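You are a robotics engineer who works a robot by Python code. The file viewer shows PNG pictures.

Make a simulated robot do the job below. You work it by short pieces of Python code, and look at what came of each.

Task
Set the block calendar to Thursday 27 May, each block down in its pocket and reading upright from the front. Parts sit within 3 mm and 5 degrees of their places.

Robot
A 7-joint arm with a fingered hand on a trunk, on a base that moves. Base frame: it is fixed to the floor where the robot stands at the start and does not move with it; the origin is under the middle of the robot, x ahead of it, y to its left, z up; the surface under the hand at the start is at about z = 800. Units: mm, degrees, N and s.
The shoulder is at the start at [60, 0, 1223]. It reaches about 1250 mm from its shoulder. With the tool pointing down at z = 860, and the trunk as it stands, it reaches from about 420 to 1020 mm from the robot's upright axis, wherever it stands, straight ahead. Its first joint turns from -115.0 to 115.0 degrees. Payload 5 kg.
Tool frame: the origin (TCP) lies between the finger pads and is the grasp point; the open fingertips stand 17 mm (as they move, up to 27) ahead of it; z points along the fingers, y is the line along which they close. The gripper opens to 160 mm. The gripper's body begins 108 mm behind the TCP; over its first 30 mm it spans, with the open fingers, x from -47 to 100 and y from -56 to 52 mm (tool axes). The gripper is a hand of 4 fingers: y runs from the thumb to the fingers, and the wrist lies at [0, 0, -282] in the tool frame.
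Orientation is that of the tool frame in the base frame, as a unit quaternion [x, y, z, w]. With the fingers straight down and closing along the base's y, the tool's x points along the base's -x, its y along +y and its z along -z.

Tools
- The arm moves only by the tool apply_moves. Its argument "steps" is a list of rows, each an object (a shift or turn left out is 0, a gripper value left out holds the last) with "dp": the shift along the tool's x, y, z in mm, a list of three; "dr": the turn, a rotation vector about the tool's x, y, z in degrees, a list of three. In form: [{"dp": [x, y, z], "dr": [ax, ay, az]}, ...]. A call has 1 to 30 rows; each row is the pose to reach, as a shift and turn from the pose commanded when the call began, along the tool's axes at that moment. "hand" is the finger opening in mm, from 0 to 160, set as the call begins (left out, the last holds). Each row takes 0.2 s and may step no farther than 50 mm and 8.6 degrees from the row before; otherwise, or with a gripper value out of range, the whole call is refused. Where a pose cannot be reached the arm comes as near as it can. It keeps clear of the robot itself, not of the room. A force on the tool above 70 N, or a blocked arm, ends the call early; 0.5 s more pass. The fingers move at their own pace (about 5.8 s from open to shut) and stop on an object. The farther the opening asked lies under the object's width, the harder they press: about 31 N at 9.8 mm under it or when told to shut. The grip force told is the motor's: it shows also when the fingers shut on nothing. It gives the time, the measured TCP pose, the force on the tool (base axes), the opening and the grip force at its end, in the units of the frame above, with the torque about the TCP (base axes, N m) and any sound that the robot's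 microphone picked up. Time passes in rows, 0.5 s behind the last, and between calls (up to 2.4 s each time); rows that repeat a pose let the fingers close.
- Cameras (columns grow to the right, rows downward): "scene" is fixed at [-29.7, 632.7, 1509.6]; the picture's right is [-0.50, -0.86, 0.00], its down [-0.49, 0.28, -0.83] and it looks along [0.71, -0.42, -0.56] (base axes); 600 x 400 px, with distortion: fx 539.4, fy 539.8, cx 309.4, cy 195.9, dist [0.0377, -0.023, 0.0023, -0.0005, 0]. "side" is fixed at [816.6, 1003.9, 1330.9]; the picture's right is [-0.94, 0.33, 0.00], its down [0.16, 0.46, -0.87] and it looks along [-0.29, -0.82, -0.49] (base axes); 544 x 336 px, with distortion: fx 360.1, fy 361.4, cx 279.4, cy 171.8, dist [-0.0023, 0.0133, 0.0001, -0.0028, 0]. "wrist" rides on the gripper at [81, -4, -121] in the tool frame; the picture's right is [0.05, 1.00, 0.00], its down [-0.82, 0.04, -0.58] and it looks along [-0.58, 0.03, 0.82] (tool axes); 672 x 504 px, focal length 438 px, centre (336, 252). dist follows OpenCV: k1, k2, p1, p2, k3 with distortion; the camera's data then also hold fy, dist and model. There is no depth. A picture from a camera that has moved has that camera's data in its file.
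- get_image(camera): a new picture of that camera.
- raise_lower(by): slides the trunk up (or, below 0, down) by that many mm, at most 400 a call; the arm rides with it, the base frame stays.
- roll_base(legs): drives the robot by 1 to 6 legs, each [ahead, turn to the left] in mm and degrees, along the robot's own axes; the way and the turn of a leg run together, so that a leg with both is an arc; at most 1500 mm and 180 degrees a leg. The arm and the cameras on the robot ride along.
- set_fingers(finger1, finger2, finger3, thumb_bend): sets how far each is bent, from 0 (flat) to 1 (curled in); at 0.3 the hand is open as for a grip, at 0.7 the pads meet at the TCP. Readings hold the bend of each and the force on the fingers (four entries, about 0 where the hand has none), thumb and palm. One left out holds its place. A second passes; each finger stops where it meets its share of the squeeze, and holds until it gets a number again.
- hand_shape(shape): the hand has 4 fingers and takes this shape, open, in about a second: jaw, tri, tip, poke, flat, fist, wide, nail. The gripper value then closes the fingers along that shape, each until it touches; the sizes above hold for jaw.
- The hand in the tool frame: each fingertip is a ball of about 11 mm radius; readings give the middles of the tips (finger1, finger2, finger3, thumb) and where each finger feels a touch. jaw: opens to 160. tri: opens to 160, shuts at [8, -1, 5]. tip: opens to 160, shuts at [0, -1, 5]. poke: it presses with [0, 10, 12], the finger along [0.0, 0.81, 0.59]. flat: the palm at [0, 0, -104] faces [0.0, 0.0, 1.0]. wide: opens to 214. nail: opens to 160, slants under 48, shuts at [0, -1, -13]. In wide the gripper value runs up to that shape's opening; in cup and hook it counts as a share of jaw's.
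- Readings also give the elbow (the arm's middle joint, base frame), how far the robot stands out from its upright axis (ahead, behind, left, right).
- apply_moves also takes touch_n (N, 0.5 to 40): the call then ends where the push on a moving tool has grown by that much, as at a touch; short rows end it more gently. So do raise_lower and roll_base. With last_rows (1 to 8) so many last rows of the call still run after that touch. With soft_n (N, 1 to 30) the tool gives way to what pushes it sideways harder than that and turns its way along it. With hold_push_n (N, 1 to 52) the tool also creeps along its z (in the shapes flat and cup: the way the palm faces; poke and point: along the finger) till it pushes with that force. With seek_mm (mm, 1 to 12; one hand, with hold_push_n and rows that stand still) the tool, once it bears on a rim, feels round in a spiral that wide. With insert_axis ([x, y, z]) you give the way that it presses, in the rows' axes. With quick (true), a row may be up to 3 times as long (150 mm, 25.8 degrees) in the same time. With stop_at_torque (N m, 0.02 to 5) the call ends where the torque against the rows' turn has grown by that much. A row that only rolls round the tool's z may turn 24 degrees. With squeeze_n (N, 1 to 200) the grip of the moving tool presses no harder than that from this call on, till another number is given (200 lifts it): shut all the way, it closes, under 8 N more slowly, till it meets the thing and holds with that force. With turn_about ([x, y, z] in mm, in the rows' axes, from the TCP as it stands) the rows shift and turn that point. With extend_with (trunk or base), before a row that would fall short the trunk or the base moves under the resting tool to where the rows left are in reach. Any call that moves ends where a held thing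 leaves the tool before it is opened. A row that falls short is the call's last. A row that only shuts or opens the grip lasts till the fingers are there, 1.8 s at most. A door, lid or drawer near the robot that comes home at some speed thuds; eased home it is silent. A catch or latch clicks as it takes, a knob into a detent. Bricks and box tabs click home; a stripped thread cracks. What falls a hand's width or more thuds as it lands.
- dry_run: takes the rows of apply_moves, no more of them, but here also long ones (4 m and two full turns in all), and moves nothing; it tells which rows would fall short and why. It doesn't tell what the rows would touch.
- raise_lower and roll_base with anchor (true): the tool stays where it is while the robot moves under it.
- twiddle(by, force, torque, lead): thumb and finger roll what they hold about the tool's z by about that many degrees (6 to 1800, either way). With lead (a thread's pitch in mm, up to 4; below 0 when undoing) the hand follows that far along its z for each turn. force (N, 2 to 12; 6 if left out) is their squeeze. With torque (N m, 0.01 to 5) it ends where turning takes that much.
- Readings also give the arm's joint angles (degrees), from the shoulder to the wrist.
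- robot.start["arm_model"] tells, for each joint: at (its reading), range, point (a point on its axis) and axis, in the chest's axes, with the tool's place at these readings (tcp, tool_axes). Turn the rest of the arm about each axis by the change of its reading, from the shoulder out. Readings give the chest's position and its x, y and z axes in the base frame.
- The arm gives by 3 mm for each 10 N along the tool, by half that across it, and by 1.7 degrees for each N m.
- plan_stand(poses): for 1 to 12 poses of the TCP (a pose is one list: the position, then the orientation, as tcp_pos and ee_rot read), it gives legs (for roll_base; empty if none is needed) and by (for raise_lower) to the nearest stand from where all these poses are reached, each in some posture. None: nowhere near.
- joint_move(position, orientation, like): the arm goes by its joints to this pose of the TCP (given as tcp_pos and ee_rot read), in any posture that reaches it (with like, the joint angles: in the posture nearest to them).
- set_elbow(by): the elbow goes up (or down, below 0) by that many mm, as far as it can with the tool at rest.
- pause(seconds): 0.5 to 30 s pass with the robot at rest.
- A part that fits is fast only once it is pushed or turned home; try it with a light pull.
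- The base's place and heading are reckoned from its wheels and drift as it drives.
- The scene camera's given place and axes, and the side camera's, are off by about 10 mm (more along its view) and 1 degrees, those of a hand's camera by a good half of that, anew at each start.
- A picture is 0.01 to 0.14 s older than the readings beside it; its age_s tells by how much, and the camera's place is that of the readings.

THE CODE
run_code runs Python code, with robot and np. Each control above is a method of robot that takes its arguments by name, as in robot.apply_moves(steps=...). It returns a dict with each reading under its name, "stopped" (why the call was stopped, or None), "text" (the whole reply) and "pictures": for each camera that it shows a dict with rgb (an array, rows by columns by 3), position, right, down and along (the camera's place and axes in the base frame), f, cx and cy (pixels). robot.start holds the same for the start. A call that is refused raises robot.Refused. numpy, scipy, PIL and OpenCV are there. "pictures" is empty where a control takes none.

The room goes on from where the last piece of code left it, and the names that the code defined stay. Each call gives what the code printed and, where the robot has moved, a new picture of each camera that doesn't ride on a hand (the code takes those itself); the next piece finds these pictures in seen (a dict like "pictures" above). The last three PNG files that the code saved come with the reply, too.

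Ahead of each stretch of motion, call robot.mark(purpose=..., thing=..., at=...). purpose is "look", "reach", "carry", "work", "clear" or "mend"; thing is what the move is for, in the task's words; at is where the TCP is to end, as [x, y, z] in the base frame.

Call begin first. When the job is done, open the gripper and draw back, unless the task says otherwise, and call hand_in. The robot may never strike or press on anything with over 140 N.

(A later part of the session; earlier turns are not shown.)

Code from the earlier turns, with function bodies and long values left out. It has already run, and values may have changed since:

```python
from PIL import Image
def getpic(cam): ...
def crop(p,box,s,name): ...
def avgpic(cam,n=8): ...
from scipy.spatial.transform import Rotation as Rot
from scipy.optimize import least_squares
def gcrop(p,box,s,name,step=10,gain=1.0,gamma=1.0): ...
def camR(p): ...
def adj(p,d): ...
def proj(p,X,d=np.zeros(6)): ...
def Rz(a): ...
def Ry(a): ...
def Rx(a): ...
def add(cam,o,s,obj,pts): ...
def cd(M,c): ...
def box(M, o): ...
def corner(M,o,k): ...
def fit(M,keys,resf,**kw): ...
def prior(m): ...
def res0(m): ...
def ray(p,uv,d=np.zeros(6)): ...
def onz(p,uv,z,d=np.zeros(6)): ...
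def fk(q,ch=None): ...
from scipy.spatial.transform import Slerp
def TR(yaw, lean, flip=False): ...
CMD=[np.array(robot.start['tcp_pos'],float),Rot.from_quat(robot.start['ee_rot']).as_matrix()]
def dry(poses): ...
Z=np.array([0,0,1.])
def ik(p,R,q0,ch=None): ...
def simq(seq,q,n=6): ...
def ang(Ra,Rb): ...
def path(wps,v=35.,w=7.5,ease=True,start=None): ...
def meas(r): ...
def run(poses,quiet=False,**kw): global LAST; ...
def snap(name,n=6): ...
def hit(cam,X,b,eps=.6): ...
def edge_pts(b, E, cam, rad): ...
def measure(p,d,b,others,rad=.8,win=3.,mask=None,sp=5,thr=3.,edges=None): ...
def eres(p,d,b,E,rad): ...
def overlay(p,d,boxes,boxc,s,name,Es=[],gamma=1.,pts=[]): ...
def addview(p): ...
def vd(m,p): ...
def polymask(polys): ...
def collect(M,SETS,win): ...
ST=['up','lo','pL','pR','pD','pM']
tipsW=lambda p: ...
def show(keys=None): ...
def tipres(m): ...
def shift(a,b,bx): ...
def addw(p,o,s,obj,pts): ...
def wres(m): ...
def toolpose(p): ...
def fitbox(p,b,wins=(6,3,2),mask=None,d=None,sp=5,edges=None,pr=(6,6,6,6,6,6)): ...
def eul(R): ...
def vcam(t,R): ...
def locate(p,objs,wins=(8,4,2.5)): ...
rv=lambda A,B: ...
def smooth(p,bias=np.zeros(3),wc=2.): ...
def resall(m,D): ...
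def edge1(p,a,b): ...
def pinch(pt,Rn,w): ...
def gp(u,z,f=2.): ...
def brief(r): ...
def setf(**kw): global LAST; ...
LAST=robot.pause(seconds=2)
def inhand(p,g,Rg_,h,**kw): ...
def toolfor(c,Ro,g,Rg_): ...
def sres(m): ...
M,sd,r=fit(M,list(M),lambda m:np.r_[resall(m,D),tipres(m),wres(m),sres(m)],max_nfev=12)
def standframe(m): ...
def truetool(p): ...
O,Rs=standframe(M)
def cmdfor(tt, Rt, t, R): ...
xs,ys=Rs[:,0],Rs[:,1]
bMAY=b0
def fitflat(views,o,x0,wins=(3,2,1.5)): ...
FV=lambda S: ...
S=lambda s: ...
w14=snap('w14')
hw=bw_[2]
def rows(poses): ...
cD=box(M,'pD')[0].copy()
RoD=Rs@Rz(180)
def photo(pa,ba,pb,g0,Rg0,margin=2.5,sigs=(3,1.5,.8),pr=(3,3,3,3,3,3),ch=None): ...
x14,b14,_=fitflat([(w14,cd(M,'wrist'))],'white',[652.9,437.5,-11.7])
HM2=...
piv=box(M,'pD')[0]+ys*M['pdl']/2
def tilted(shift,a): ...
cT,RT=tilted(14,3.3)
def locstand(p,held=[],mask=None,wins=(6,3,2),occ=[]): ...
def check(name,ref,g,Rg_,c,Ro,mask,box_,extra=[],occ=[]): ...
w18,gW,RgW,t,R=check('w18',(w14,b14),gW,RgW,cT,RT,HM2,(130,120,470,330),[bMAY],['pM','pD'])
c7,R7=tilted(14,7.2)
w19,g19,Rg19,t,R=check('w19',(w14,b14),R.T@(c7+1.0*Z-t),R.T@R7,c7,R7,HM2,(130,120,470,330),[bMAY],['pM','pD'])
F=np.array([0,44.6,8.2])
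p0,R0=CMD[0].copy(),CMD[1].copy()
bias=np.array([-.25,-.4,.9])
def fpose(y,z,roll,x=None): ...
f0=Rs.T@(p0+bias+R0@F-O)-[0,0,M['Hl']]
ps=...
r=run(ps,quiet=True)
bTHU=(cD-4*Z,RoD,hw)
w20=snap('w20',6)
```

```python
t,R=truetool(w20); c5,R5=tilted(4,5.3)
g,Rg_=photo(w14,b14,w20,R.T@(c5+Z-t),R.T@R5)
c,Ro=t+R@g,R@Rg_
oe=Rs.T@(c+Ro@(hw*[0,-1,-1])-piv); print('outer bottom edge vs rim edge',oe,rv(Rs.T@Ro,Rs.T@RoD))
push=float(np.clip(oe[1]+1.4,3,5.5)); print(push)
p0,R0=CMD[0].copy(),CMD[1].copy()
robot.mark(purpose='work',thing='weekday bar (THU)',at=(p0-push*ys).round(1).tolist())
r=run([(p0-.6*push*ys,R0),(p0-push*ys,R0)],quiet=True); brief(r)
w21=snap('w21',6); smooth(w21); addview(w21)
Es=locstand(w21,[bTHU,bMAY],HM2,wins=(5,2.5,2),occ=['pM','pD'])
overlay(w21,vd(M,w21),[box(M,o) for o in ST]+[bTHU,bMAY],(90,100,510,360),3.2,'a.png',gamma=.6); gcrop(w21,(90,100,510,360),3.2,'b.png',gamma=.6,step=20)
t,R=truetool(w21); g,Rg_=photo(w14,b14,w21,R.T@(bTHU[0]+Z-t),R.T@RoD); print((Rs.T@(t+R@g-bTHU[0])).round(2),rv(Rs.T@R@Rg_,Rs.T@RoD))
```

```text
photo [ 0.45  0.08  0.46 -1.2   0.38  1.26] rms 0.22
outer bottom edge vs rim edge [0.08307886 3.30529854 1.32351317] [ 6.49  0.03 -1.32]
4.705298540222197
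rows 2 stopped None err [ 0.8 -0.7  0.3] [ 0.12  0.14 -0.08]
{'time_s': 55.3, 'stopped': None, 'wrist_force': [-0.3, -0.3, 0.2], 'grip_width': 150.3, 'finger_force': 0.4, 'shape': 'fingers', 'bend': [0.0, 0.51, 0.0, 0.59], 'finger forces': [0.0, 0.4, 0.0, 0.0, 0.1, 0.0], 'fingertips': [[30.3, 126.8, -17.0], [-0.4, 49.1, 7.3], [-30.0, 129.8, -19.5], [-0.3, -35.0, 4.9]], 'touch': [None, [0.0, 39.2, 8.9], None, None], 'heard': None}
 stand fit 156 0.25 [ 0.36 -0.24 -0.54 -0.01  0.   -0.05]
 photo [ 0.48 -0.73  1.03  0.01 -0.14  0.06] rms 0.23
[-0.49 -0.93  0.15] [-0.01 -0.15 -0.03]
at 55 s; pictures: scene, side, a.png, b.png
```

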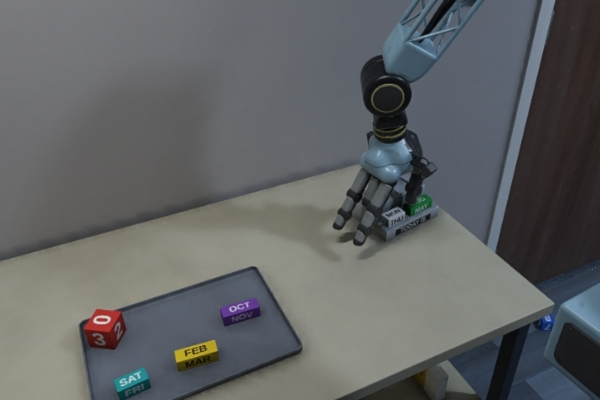

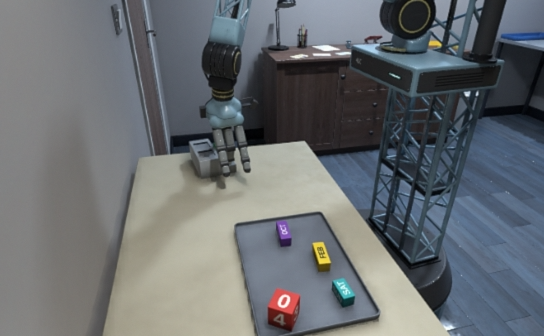

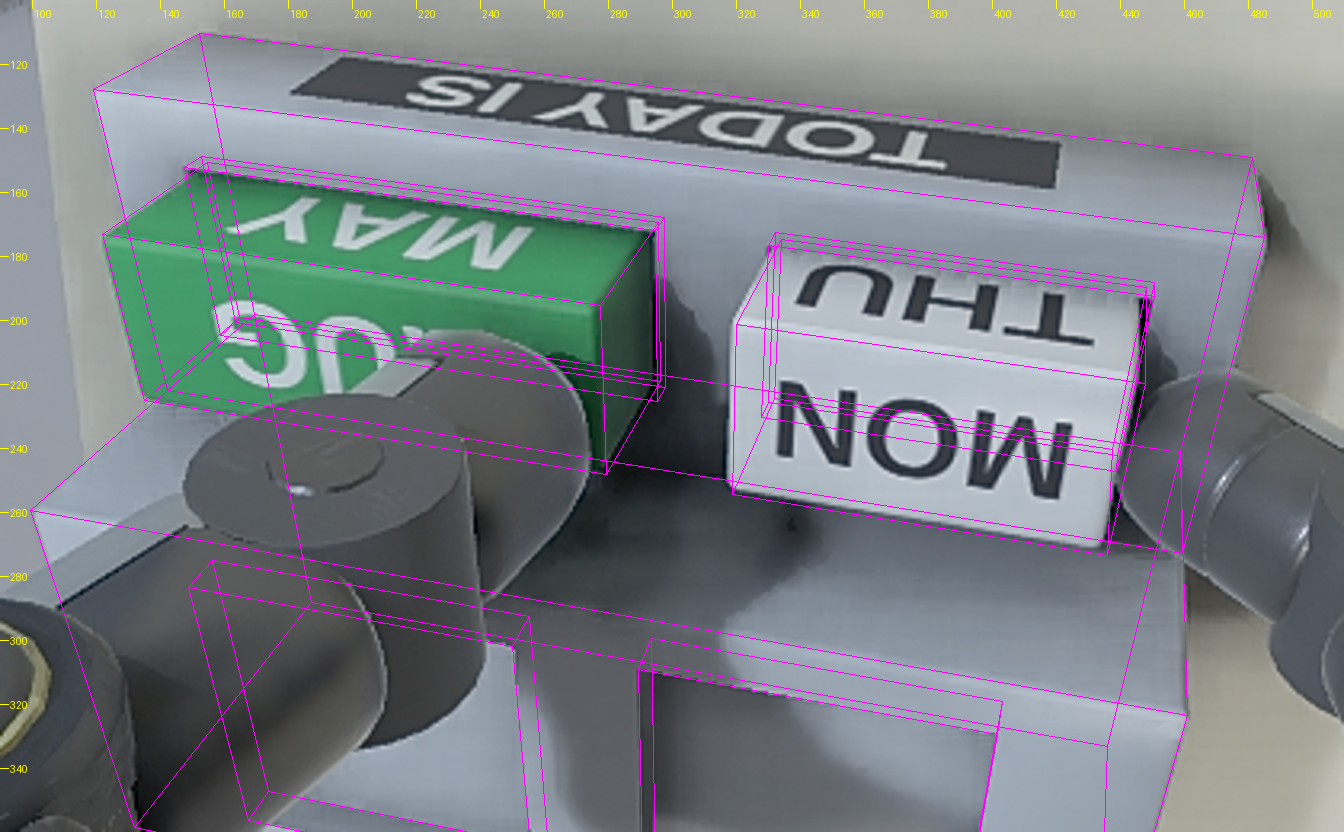

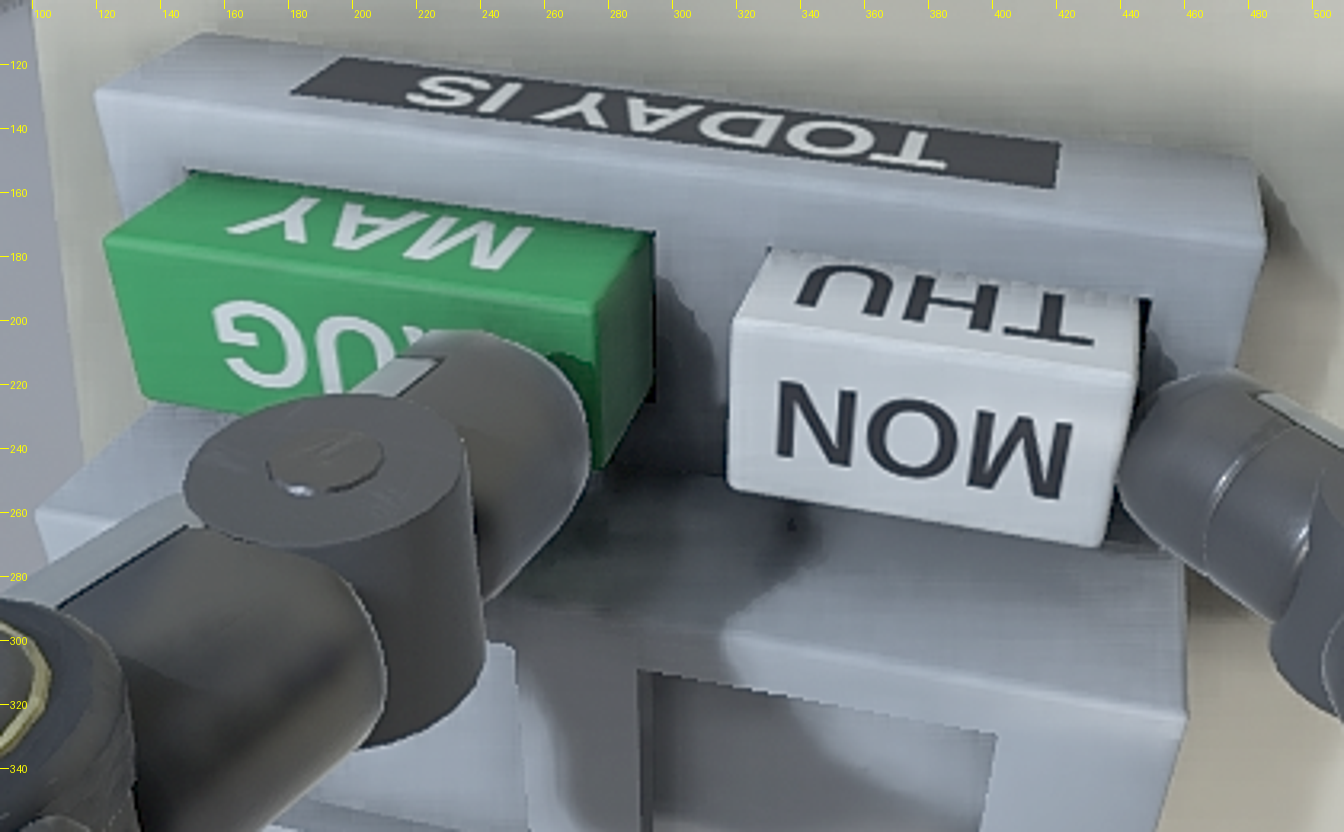

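```python
ds,dd=cd(M,'scene'),cd(M,'side'); hc=np.ones(3)*M['cube']/2
S3={c:avgpic(c,12) for c in ['scene','side']}
pts={(-1,1,1):(400,510),(1,-1,1):(590,290),(-1,1,-1):(345,685),(-1,-1,1):(680,508)}
def f(x): return np.concatenate([proj(S3['scene'],np.array([x[0],x[1],hc[2]])+Rz(x[2])@(hc*k),ds)[0]-np.array([525,300])-np.array(v)/22 for k,v in pts.items()])
r_=least_squares(f,[705,-776,-30]); xb=r_.x; print(xb,r_.fun.round(2))
bB=(np.array([xb[0],xb[1],hc[2]]),Rz(xb[2]),hc)
overlay(S3['scene'],ds,[bB],(525,300,570,345),22,'a.png')
pf,Rf=pinch(bB[0]+4*Z,TR(xb[2],-45),44); print(pf)
pre=pf-Rf[:,2]*85+20*Z
Q=lambda R:Rot.from_matrix(R).as_quat().tolist()
print(robot.plan_stand(poses=[pf.tolist()+Q(Rf),pre.tolist()+Q(Rf)])['text'])
p0,R0=CMD[0].copy(),CMD[1].copy()
sl=Slerp([0,1],Rot.from_matrix([R0,Rf])); S=lambda s:sl(s).as_matrix()
DZ=560
wp=[(p0+6*ys+10*Z,R0),(p0+[-8,6,60],R0),(np.array([620,-130,945.]),S(.2)),(np.array([620,-450,880.]),S(.65)),(pre+DZ*Z,Rf)]
dry(wp+[(pf+DZ*Z,Rf)])
simq(wp+[(pf+DZ*Z,Rf)],np.array(LAST['joint angles'])); print(LAST['joint angles'],LAST['elbow'])
```

```text
[ 710.48437774 -772.08306562  -31.61831252] [ 0.22 -0.42 -0.21  0.47 -0.11  0.1   0.1  -0.14]
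[ 707.90341542 -768.93215983   29.60715482]
legs: [[0.0, -71.6], [237.2, 0.0], [0.0, 71.6]]
by: -500.0
every row is in reach
fingertips at the last pose, as now bent (base frame): [[745.0, -642.0, 584.0], [739.0, -729.0, 586.0], [781.0, -662.0, 628.0], [695.0, -801.0, 586.0]]
[656.  28. 869.] [ 15.  49.  30. 113. -61.  40. -36.] 0.0
[648.  28. 919.] [ 18.  44.  33. 115. -56.  43. -39.] 0.0
[ 620. -130.  945.] [ 29.  35.  26. 125. -67.  27. -35.] 0.0
[ 620. -450.  880.] [  67.   51.   33.  116. -133.   19.    6.] 0.0
[ 655. -740.  670.] [  79.   91.   41.   68. -154.    6.    4.] 0.0
[ 708. -769.  590.] [  67.  102.   32.   41. -150.   -6.    9.] 0.0
[15.6, 49.5, 29.4, 112.7, -61.2, 39.8, -35.8] [456.2, -91.5, 1518.8]
at 55 s; pictures: scene, side, a.png
```

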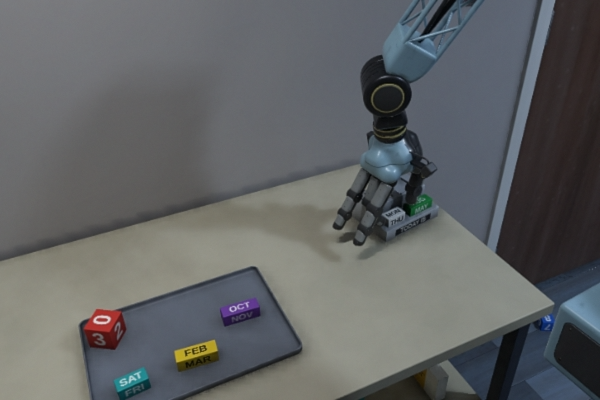

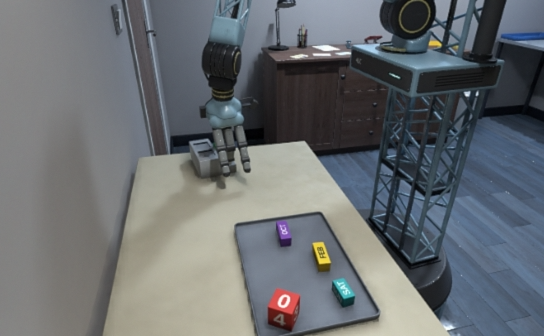

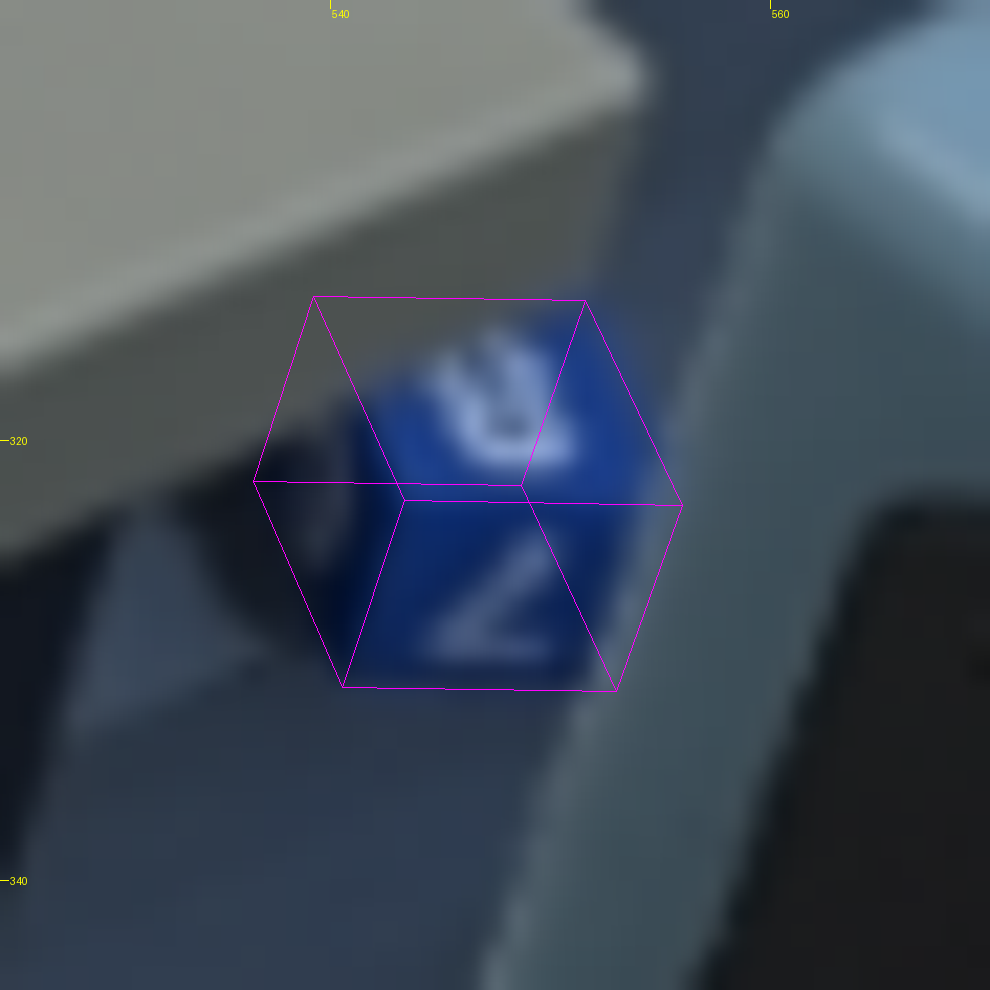

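```python
robot.mark(purpose='clear',thing='weekday bar (THU)',at=wp[1][0].round(1).tolist())
r=run(path(wp[:2],v=25),hand=84,quiet=True)
w22=snap('w22',6); smooth(w22); addview(w22)
ps=path(wp[2:],v=44); dry(ps)
robot.mark(purpose='mend',thing='blue number cube (7), fallen to the floor',at=pf.round(1).tolist())
r=run(ps)
print(fk(np.array(r['joint angles']),np.array(r['chest position']))[2].round())
gcrop(w22,(0,0,672,504),2,'a.png',step=50)
```

```text
rows 4 stopped None err [-0.8  1.3  0.9] [ 0.12  0.14 -0.08]
every row is in reach
fingertips at the last pose, as now bent (base frame): [[693.0, -616.0, 662.0], [688.0, -697.0, 666.0], [729.0, -638.0, 705.0], [633.0, -788.0, 666.0]]
rows 21 stopped None err [ 2.4 -0.2  0.1] [-0.18  0.35  0.14]
time_s: 61.3
tcp_pos: [657.8, -739.9, 669.8]
ee_rot: [0.244, 0.892, -0.092, 0.37]
wrist_force: [0.4, -0.2, -0.1]
moment: [-0.01, 0.01, 0.01]
grip_width: 83.7
finger_force: 0.0
shape: tip
bend: [0.01, 0.49, 0.01, 0.49]
finger forces: [0.1, 0.0, 0.0, 0.0, 0.1, 0.1]
fingertips: [[30.0, 124.8, -14.2], [0.2, 51.5, 6.7], [-29.9, 125.6, -15.1], [0.2, -54.0, 4.9]]
joint angles: [80.2, 91.5, 42.7, 67.7, -143.5, 6.7, -8.1]
elbow: [172.1, -487.0, 1175.5]
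joints allow a turn about the tool's z of: [100.0, -190.0]
trunk travel left (down, up): [-578.0, 412.0]
robot x, y, heading: [-3.9, -1.6, 0.1]
stands out: [744.0, 310.0, 350.0, 807.0]
chest position: [-0.1, -0.8, 1221.0]
chest axes: [[1.0, -0.0001, 0.0], [0.0001, 1.0, 0.0002], [0.0, -0.0002, 1.0]]
[[ 6.000e+01 -1.000e+00  1.121e+03]
 [ 6.000e+01 -1.000e+00  1.221e+03]
 [ 8.500e+01 -1.490e+02  1.217e+03]
 [ 1.740e+02 -4.870e+02  1.176e+03]
 [ 2.700e+02 -5.650e+02  1.085e+03]
 [ 4.830e+02 -6.430e+02  8.690e+02]
 [ 5.260e+02 -6.680e+02  8.200e+02]]
at 61 s; pictures: scene, side, a.png
```

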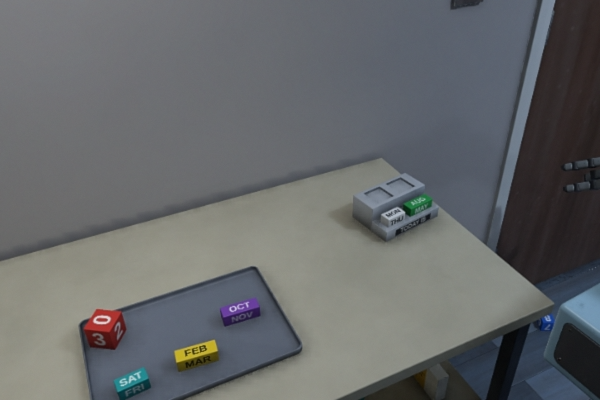

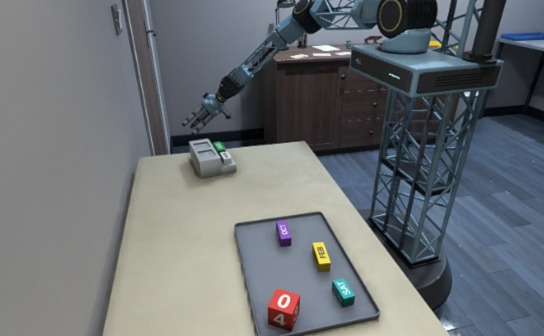

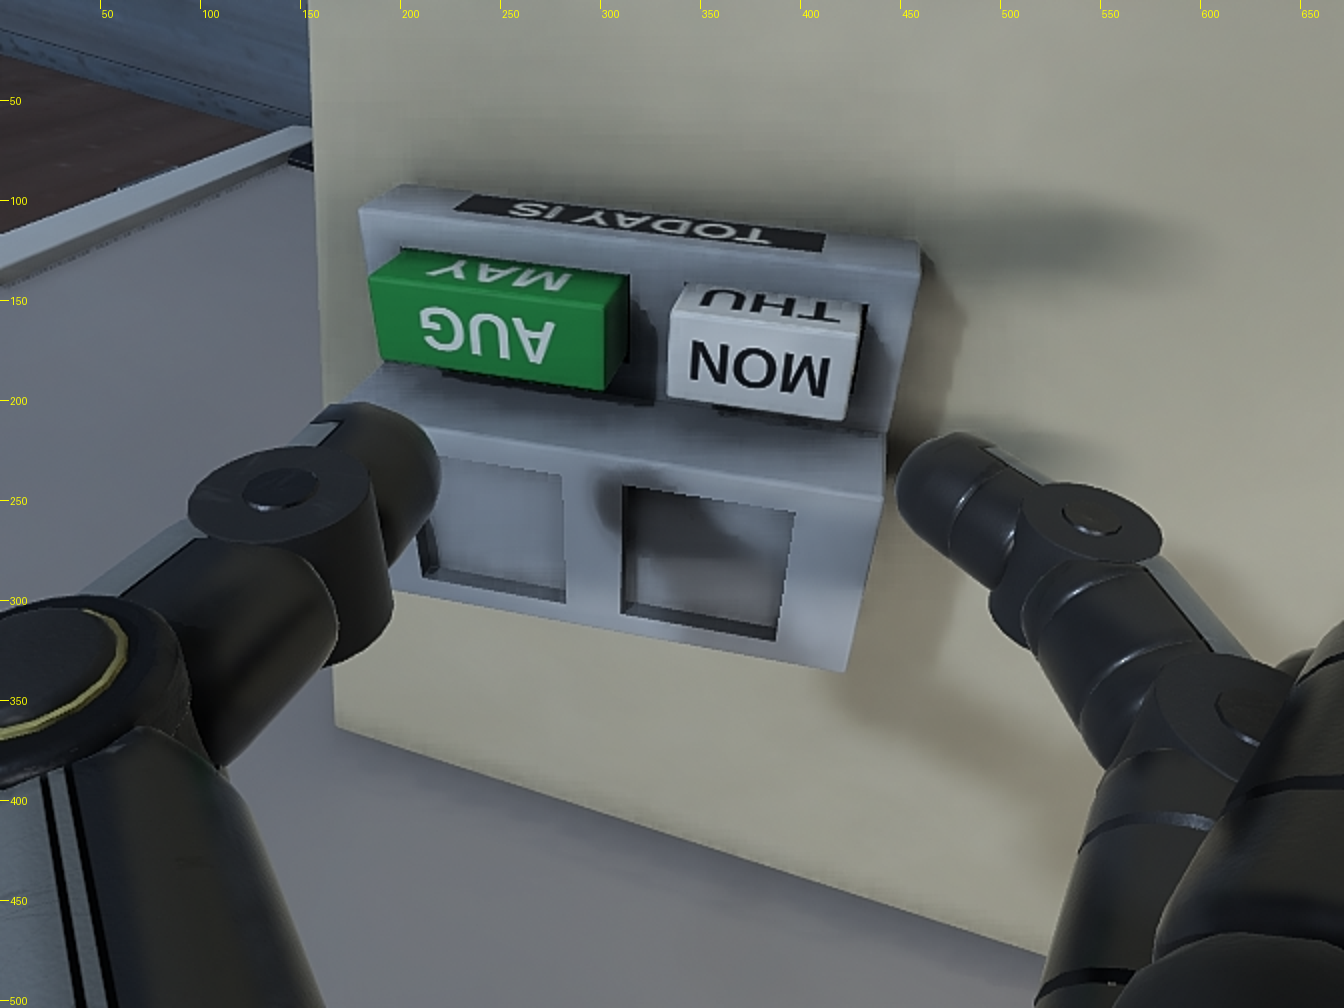

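```python
def tri(a,b):
    (c1,v1),(c2,v2)=a,b; s=np.linalg.lstsq(np.c_[v1,-v2],c2-c1,rcond=None)[0]; return (c1+v1*s[0]+c2+v2*s[1])/2,np.linalg.norm(c1+v1*s[0]-c2-v2*s[1])
X,e=tri(ray(S3['scene'],(561,304),ds),ray(S3['side'],(415,69),dd)); print('chest corner',X,e)
def lift(by):
    global LAST
    z0=LAST['chest position'][2]
    r=robot.raise_lower(by=by); LAST=r; CMD[0]=CMD[0]+by*Z
    print(r['stopped'],r['time_s'],'read-cmd',(meas(r)[0]-CMD[0]).round(1),r['chest position'],r['wrist_force'],r.get('heard')); return r
if X[0]<290:
    r=lift(-400)
    if not r['stopped']:
        r=lift(-160); print(r['text'])
        w23=snap('w23'); smooth(w23,wc=1)
        overlay(w23,cd(M,'wrist'),[bB],(0,0,672,504),2,'a.png',gamma=.7)
```

```text
chest corner [ 176.37821835  227.95181738 1113.72969012] 0.14469584524704843
None 66.8 read-cmd [ 1.   1.7 -0.4] [-0.8, -0.4, 823.2] [0.8, 0.2, -0.6] None
None 69.4 read-cmd [ 2.3 -0.4  0. ] [0.5, -0.5, 664.4] [-0.1, -0.5, 0.7] None
time_s: 69.4
tcp_pos: [657.7, -740.1, 109.7]
ee_rot: [0.246, 0.891, -0.087, 0.373]
wrist_force: [-0.1, -0.5, 0.7]
moment: [0.02, -0.02, 0.0]
grip_width: 83.7
finger_force: 0.1
shape: tip
bend: [0.01, 0.49, 0.01, 0.49]
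finger forces: [0.1, 0.0, 0.0, 0.1, 0.0, 0.1]
fingertips: [[30.0, 124.8, -14.2], [0.2, 51.5, 6.7], [-29.9, 125.6, -15.1], [0.2, -54.0, 4.9]]
joint angles: [80.6, 92.2, 43.7, 67.2, -138.5, 6.5, -13.9]
elbow: [171.2, -485.4, 610.4]
trunk travel left (down, up): [-18.0, 972.0]
robot x, y, heading: [-3.9, -1.6, 0.1]
stands out: [744.0, 310.0, 350.0, 808.0]
chest position: [0.5, -0.5, 664.4]
chest axes: [[1.0, 0.0, -0.0001], [0.0, 1.0, 0.0003], [0.0001, -0.0003, 1.0]]
at 69 s; pictures: scene, side, a.png
```

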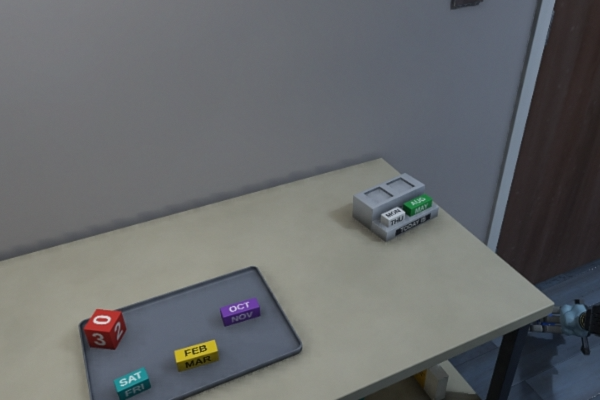

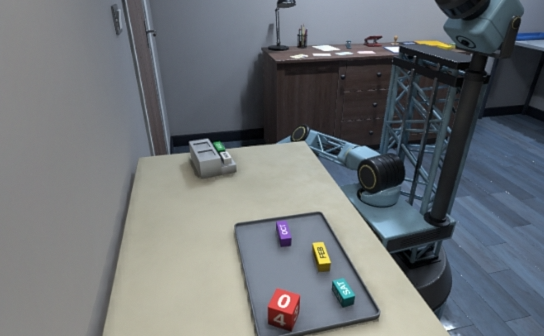

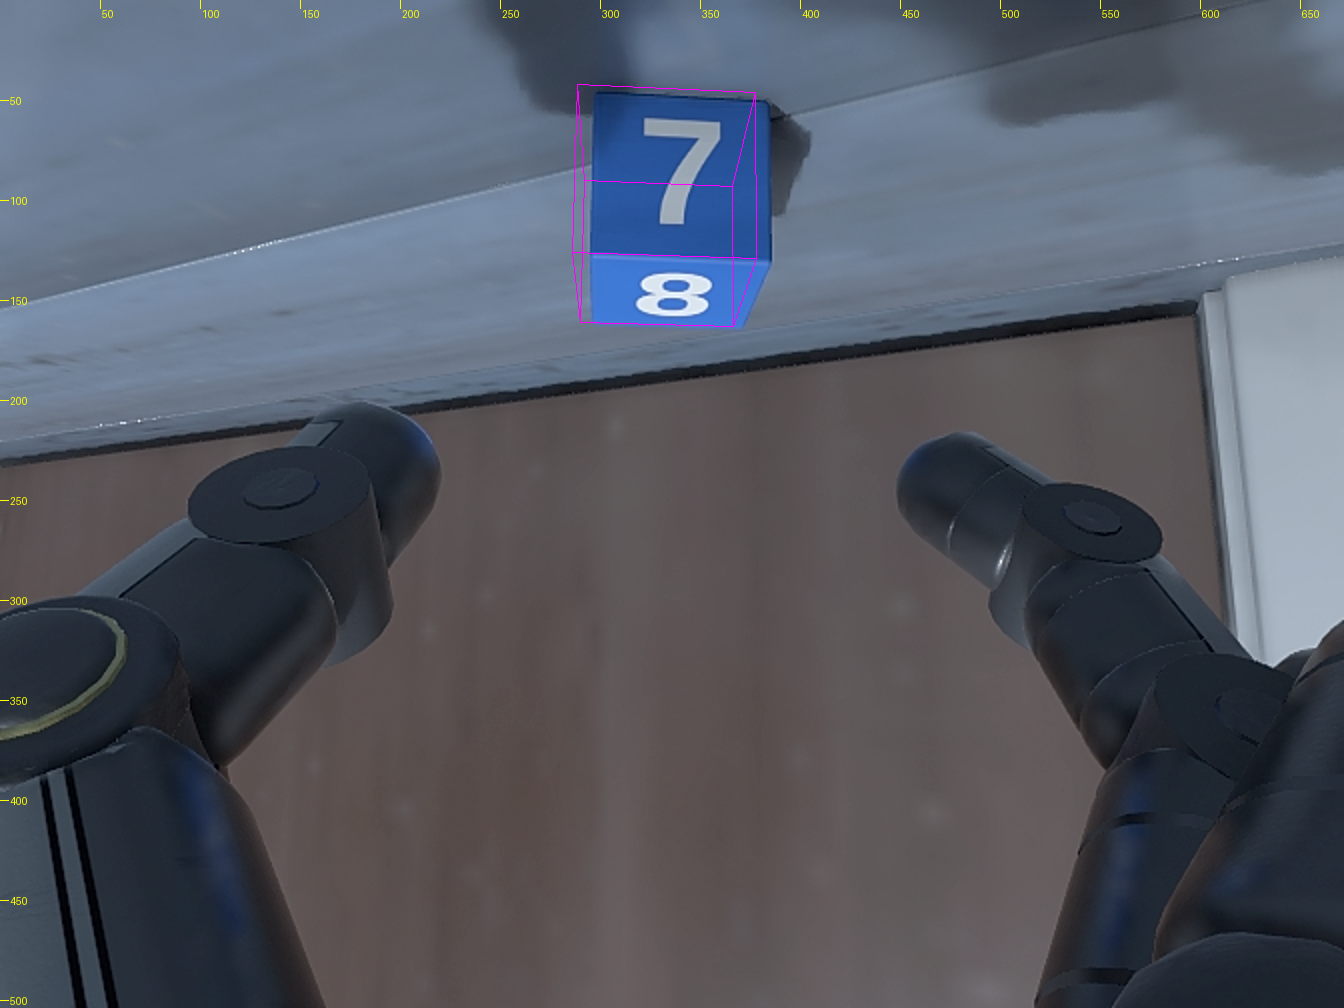

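```python
w23=snap('w23'); smooth(w23,np.array([1.5,0,0]),wc=1); t,R=toolpose(w23); print('cam-cmd',t-CMD[0],rv(R,CMD[1]))
def fitup(p,b,wins=(8,4,2),d=None,zsd=3.,mask=None):
    d=cd(M,'wrist') if d is None else d
    mk=lambda x:(b[0]+x[:3],Rz(x[3])@b[1],b[2]); x=np.zeros(4)
    for w in wins:
        E=measure(p,d,mk(x),[],M['rad'],w,mask,thr=1.5)
        r=least_squares(lambda x:np.r_[eres(p,d,mk(x),E,M['rad'])/.7,x/[8,8,zsd,6]],x,loss='cauchy',f_scale=max(1.4,w/2)); x=r.x
    print(' fitup',x.round(2),len(E),np.median(abs(r.fun)).round(2)); return mk(x),E
bF,E=fitup(w23,(bB[0]+bB[1]@[3,4,0],bB[1],hc)); print(bF[0],eul(bF[1]))
overlay(w23,cd(M,'wrist'),[bF],(260,20,420,190),6,'b.png',[E],gamma=.7)
yawF=eul(bF[1])[0]
pf,Rf=cmdfor(*pinch(bF[0]+bF[1]@[-2.5,-1.5,2.5],TR(yawF,-44),44),t,R)
ps=path([(pf-Rf[:,2]*38,Rf),(pf,Rf)],v=22); dry(ps)
assert abs(bF[0][2]-21.8)<3
robot.mark(purpose='mend',thing='blue number cube (7), fallen to the floor',at=pf.round(1).tolist())
r=run(ps,hand=58,squeeze_n=10)
w24=snap('w24'); smooth(w24,wc=0)
overlay(w24,cd(M,'wrist'),[bF],(0,0,672,504),2,'a.png',gamma=.7)
```

```text
cam-cmd [ 2.08957545  0.1538631  -0.08918988] [0.4  0.02 0.14]
 fitup [ 0.6  -0.53 -0.85 -0.65] 83 0.55
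[ 715.73169881 -770.77846865   20.90889599] [-32.27   0.     0.  ]
every row is in reach
fingertips at the last pose, as now bent (base frame): [[747.0, -643.0, 19.0], [741.0, -725.0, 23.0], [784.0, -666.0, 61.0], [685.0, -815.0, 24.0]]
rows 7 stopped None err [ 2.7  0.8 -0.5] [ 0.34 -0.26  0.13]
time_s: 71.3
tcp_pos: [710.9, -766.9, 26.9]
ee_rot: [0.252, 0.891, -0.09, 0.366]
wrist_force: [-0.1, -0.3, -0.5]
moment: [0.0, 0.0, 0.0]
grip_width: 57.7
finger_force: 0.0
shape: tip
bend: [0.02, 0.56, 0.01, 0.55]
finger forces: [0.1, 0.1, 0.0, 0.1, 0.1, 0.0]
fingertips: [[29.9, 123.8, -13.7], [0.3, 39.5, 6.3], [-29.9, 125.6, -15.1], [-0.1, -40.9, 4.2]]
joint angles: [63.4, 100.2, 24.3, 40.7, -127.4, -7.6, -4.2]
elbow: [293.8, -424.8, 538.8]
joints allow a turn about the tool's z of: [40.0, -190.0]
trunk travel left (down, up): [-18.0, 972.0]
robot x, y, heading: [-3.9, -1.6, 0.1]
stands out: [798.0, 310.0, 350.0, 832.0]
chest position: [0.5, -0.5, 664.4]
chest axes: [[1.0, -0.0001, -0.0001], [0.0001, 1.0, 0.0002], [0.0001, -0.0002, 1.0]]
at 71 s; pictures: scene, side, b.png, a.png
```

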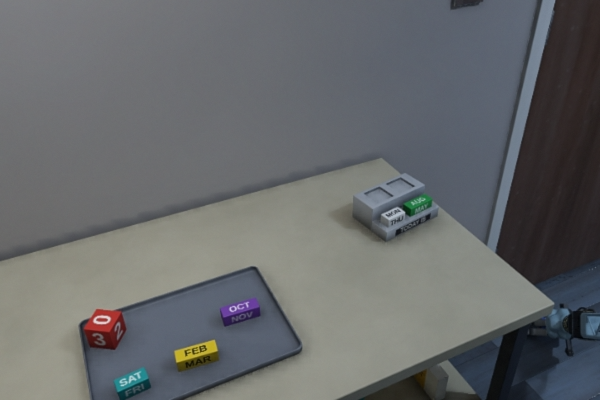

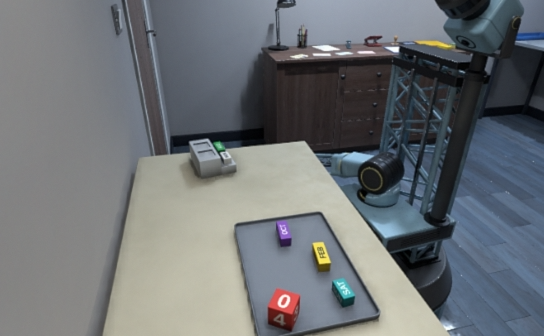

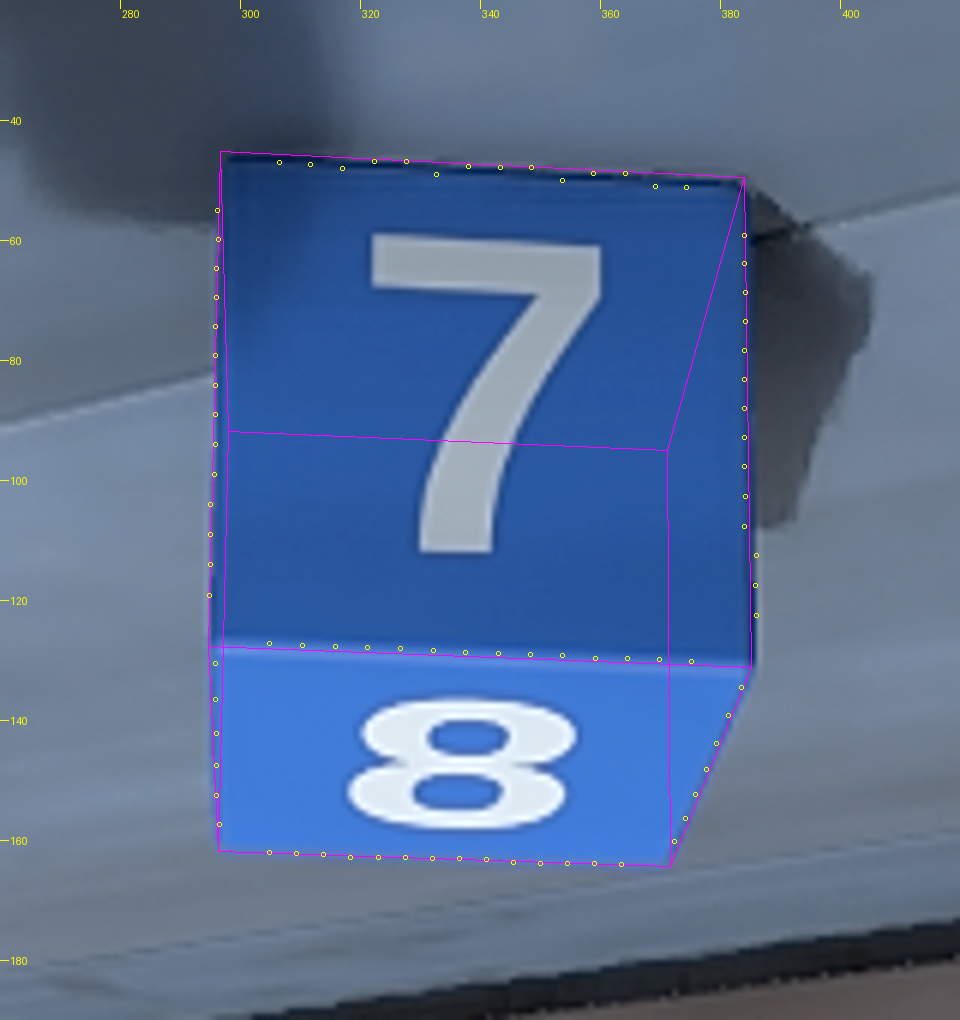

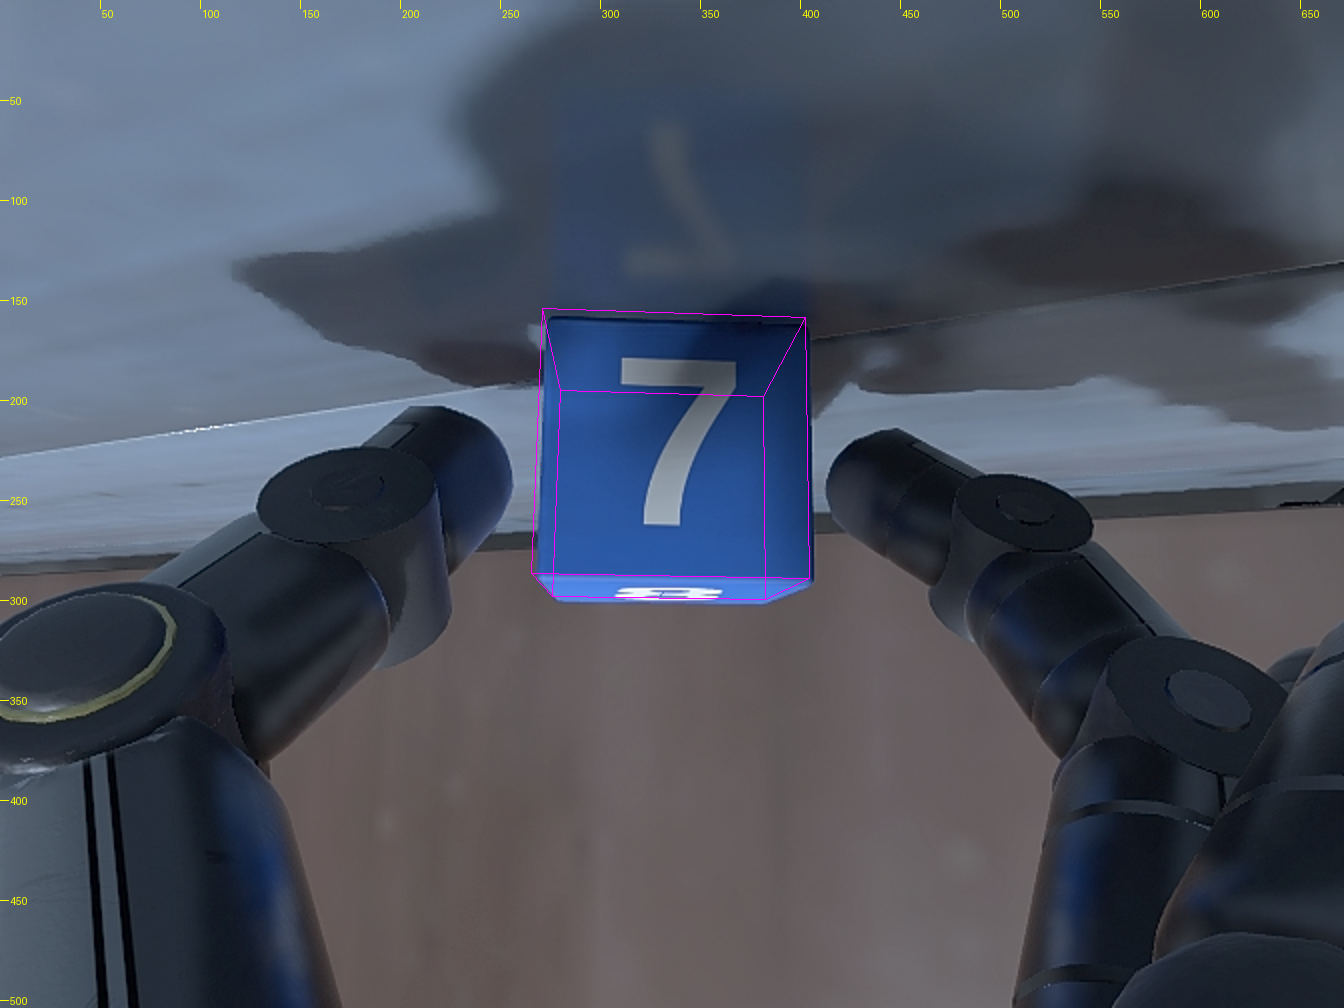

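```python
b24,E=fitup(w24,bF,(6,3,2)); t,R=toolpose(w24); gB,RgB=R.T@(b24[0]-t),R.T@b24[1]; print(gB)
r=setf(finger1=0,finger3=0,finger2=.72,thumb_bend=.615)
w25=snap('w25',2)
if min(r['finger forces'][1],r['finger forces'][4])>2:
    p0,R0=CMD[0].copy(),CMD[1].copy(); up=p0-R0[:,2]*85+25*Z
    robot.mark(purpose='mend',thing='blue number cube (7), back to the table',at=[540,150,830])
    r=run(path([(p0+15*Z,R0),(up,R0)],v=18),quiet=True); brief(r); print(r['joint angles'],r['elbow'])
w26=snap('w26',2); print(shift(w25,w26,(285,165,400,285)))
Image.fromarray(np.vstack([np.array(gcrop(p,(140,130,560,330),3,None,gamma=.7,step=20)) for p in (w25,w26)])).save('a.png')
```

```text
fitup [0.52 1.59 1.57 2.73] 36 0.25
[-0.48865432  0.63714755  7.94675712]
{'time_s': 72.5, 'stopped': None, 'wrist_force': [-0.1, 0.2, 0.3], 'grip_width': 146.9, 'finger_force': 1.7, 'shape': 'fingers', 'bend': [0.0, 0.58, 0.0, 0.61], 'finger forces': [0.0, 1.7, 0.1, 0.0, 1.9, 0.0], 'fingertips': [[29.7, 126.4, -15.7], [0.0, 33.1, 8.2], [-29.9, 127.2, -17.4], [-0.1, -31.1, 4.7]], 'touch': [None, [-0.3, 23.2, 7.4], None, [-0.4, -19.4, 4.7]], 'heard': None}
(1.0, array([-0.  ,  0.01], dtype=float32))
at 72 s; pictures: scene, side, a.png
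```

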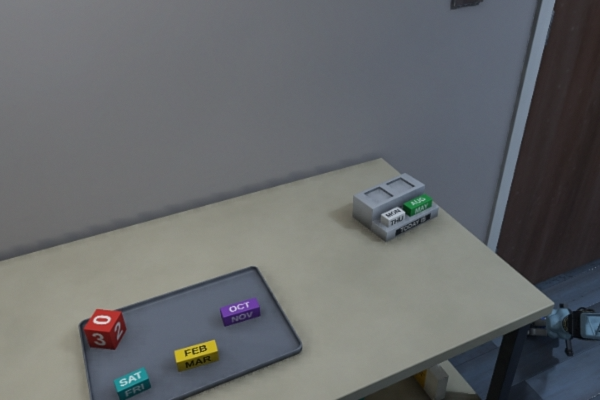

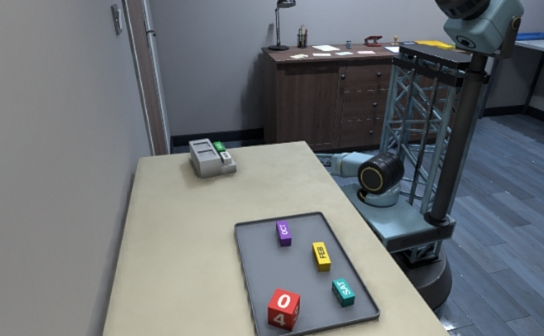

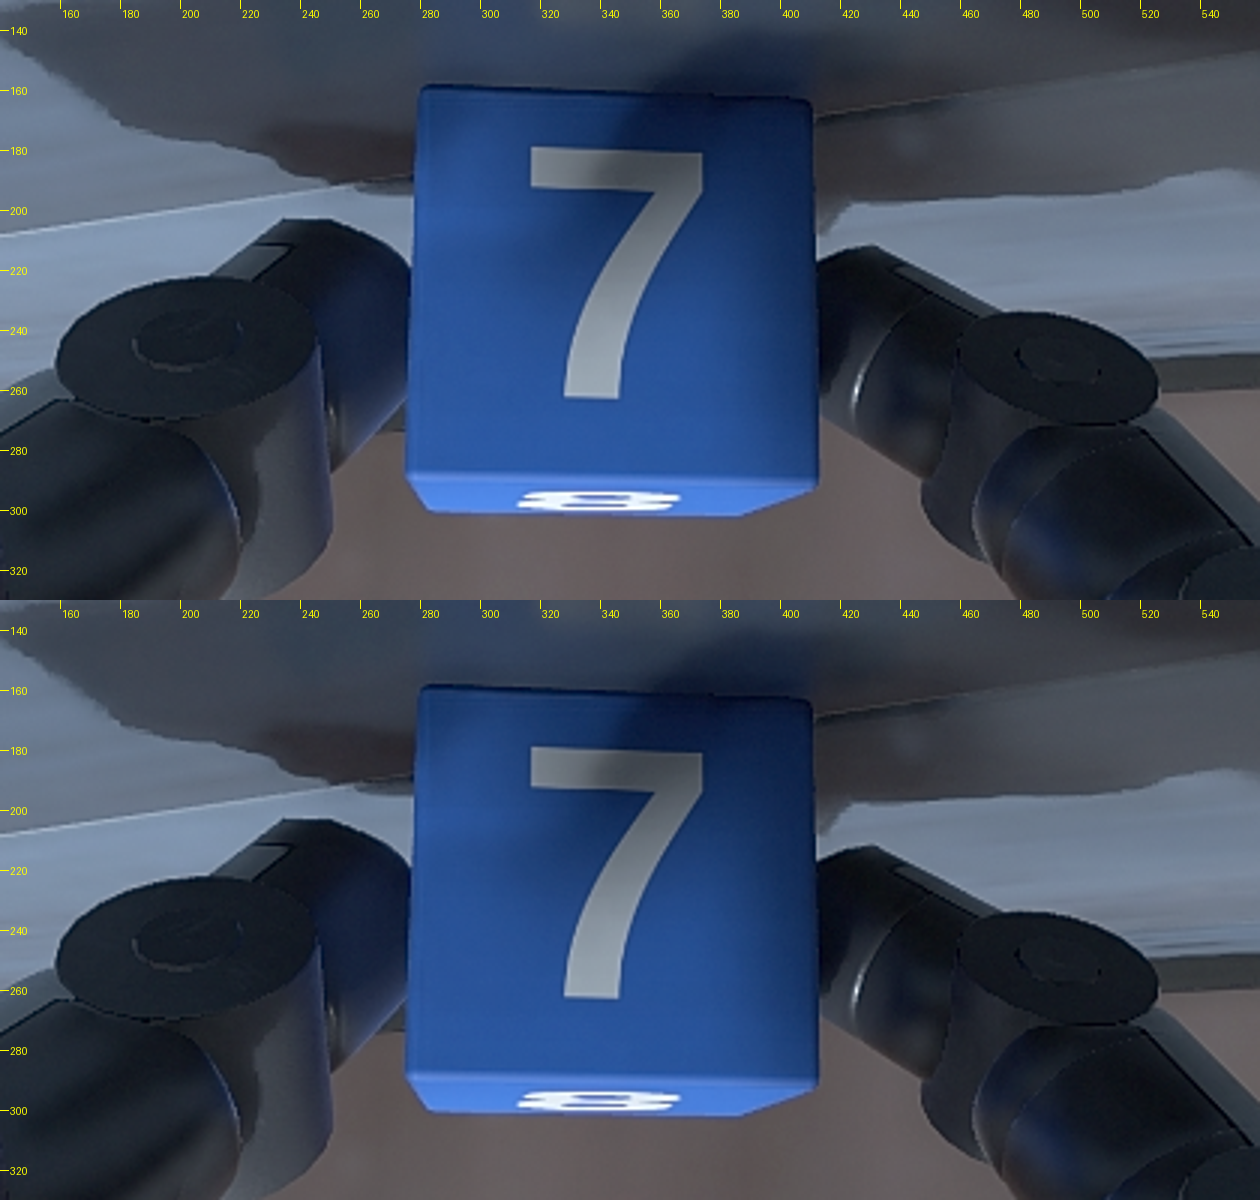

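```python
p0,R0=CMD[0].copy(),CMD[1].copy(); up=p0-R0[:,2]*85+10*Z
robot.mark(purpose='mend',thing='blue number cube (7), back to the table',at=[540,150,830])
r=run([(p0,R0),(p0,R0)]+path([(p0+12*Z,R0),(up,R0)],v=16),quiet=True); brief(r); print(r['joint angles'],r['elbow'])
w26=snap('w26',2); print(shift(w25,w26,(285,165,400,285)))
Image.fromarray(np.vstack([np.array(gcrop(p,(140,130,560,330),3,None,gamma=.7,step=20)) for p in (w25,w26)])).save('a.png')
```

```text
rows 10 stopped None err [ 1.7  0.7 -0.5] [ 0.1  -0.3   0.06]
{'time_s': 74.9, 'stopped': None, 'wrist_force': [0.1, -1.0, -0.4], 'grip_width': 145.0, 'finger_force': 2.6, 'shape': 'fingers', 'bend': [0.0, 0.58, 0.0, 0.61], 'finger forces': [0.1, 2.6, 0.0, 0.0, 2.6, 0.1], 'fingertips': [[29.7, 126.4, -15.7], [-0.2, 34.3, 10.1], [-29.9, 127.2, -17.4], [-0.6, -30.1, 4.4]], 'touch': [None, [0.5, 25.4, 7.6], None, [0.1, -18.8, 5.5]], 'heard': None}
[79.5, 92.6, 42.8, 66.6, -141.1, 7.3, -10.0] [180.9, -488.1, 609.9]
(0.896, array([ 6.83, -0.04], dtype=float32))
at 75 s; pictures: scene, side, a.png
```

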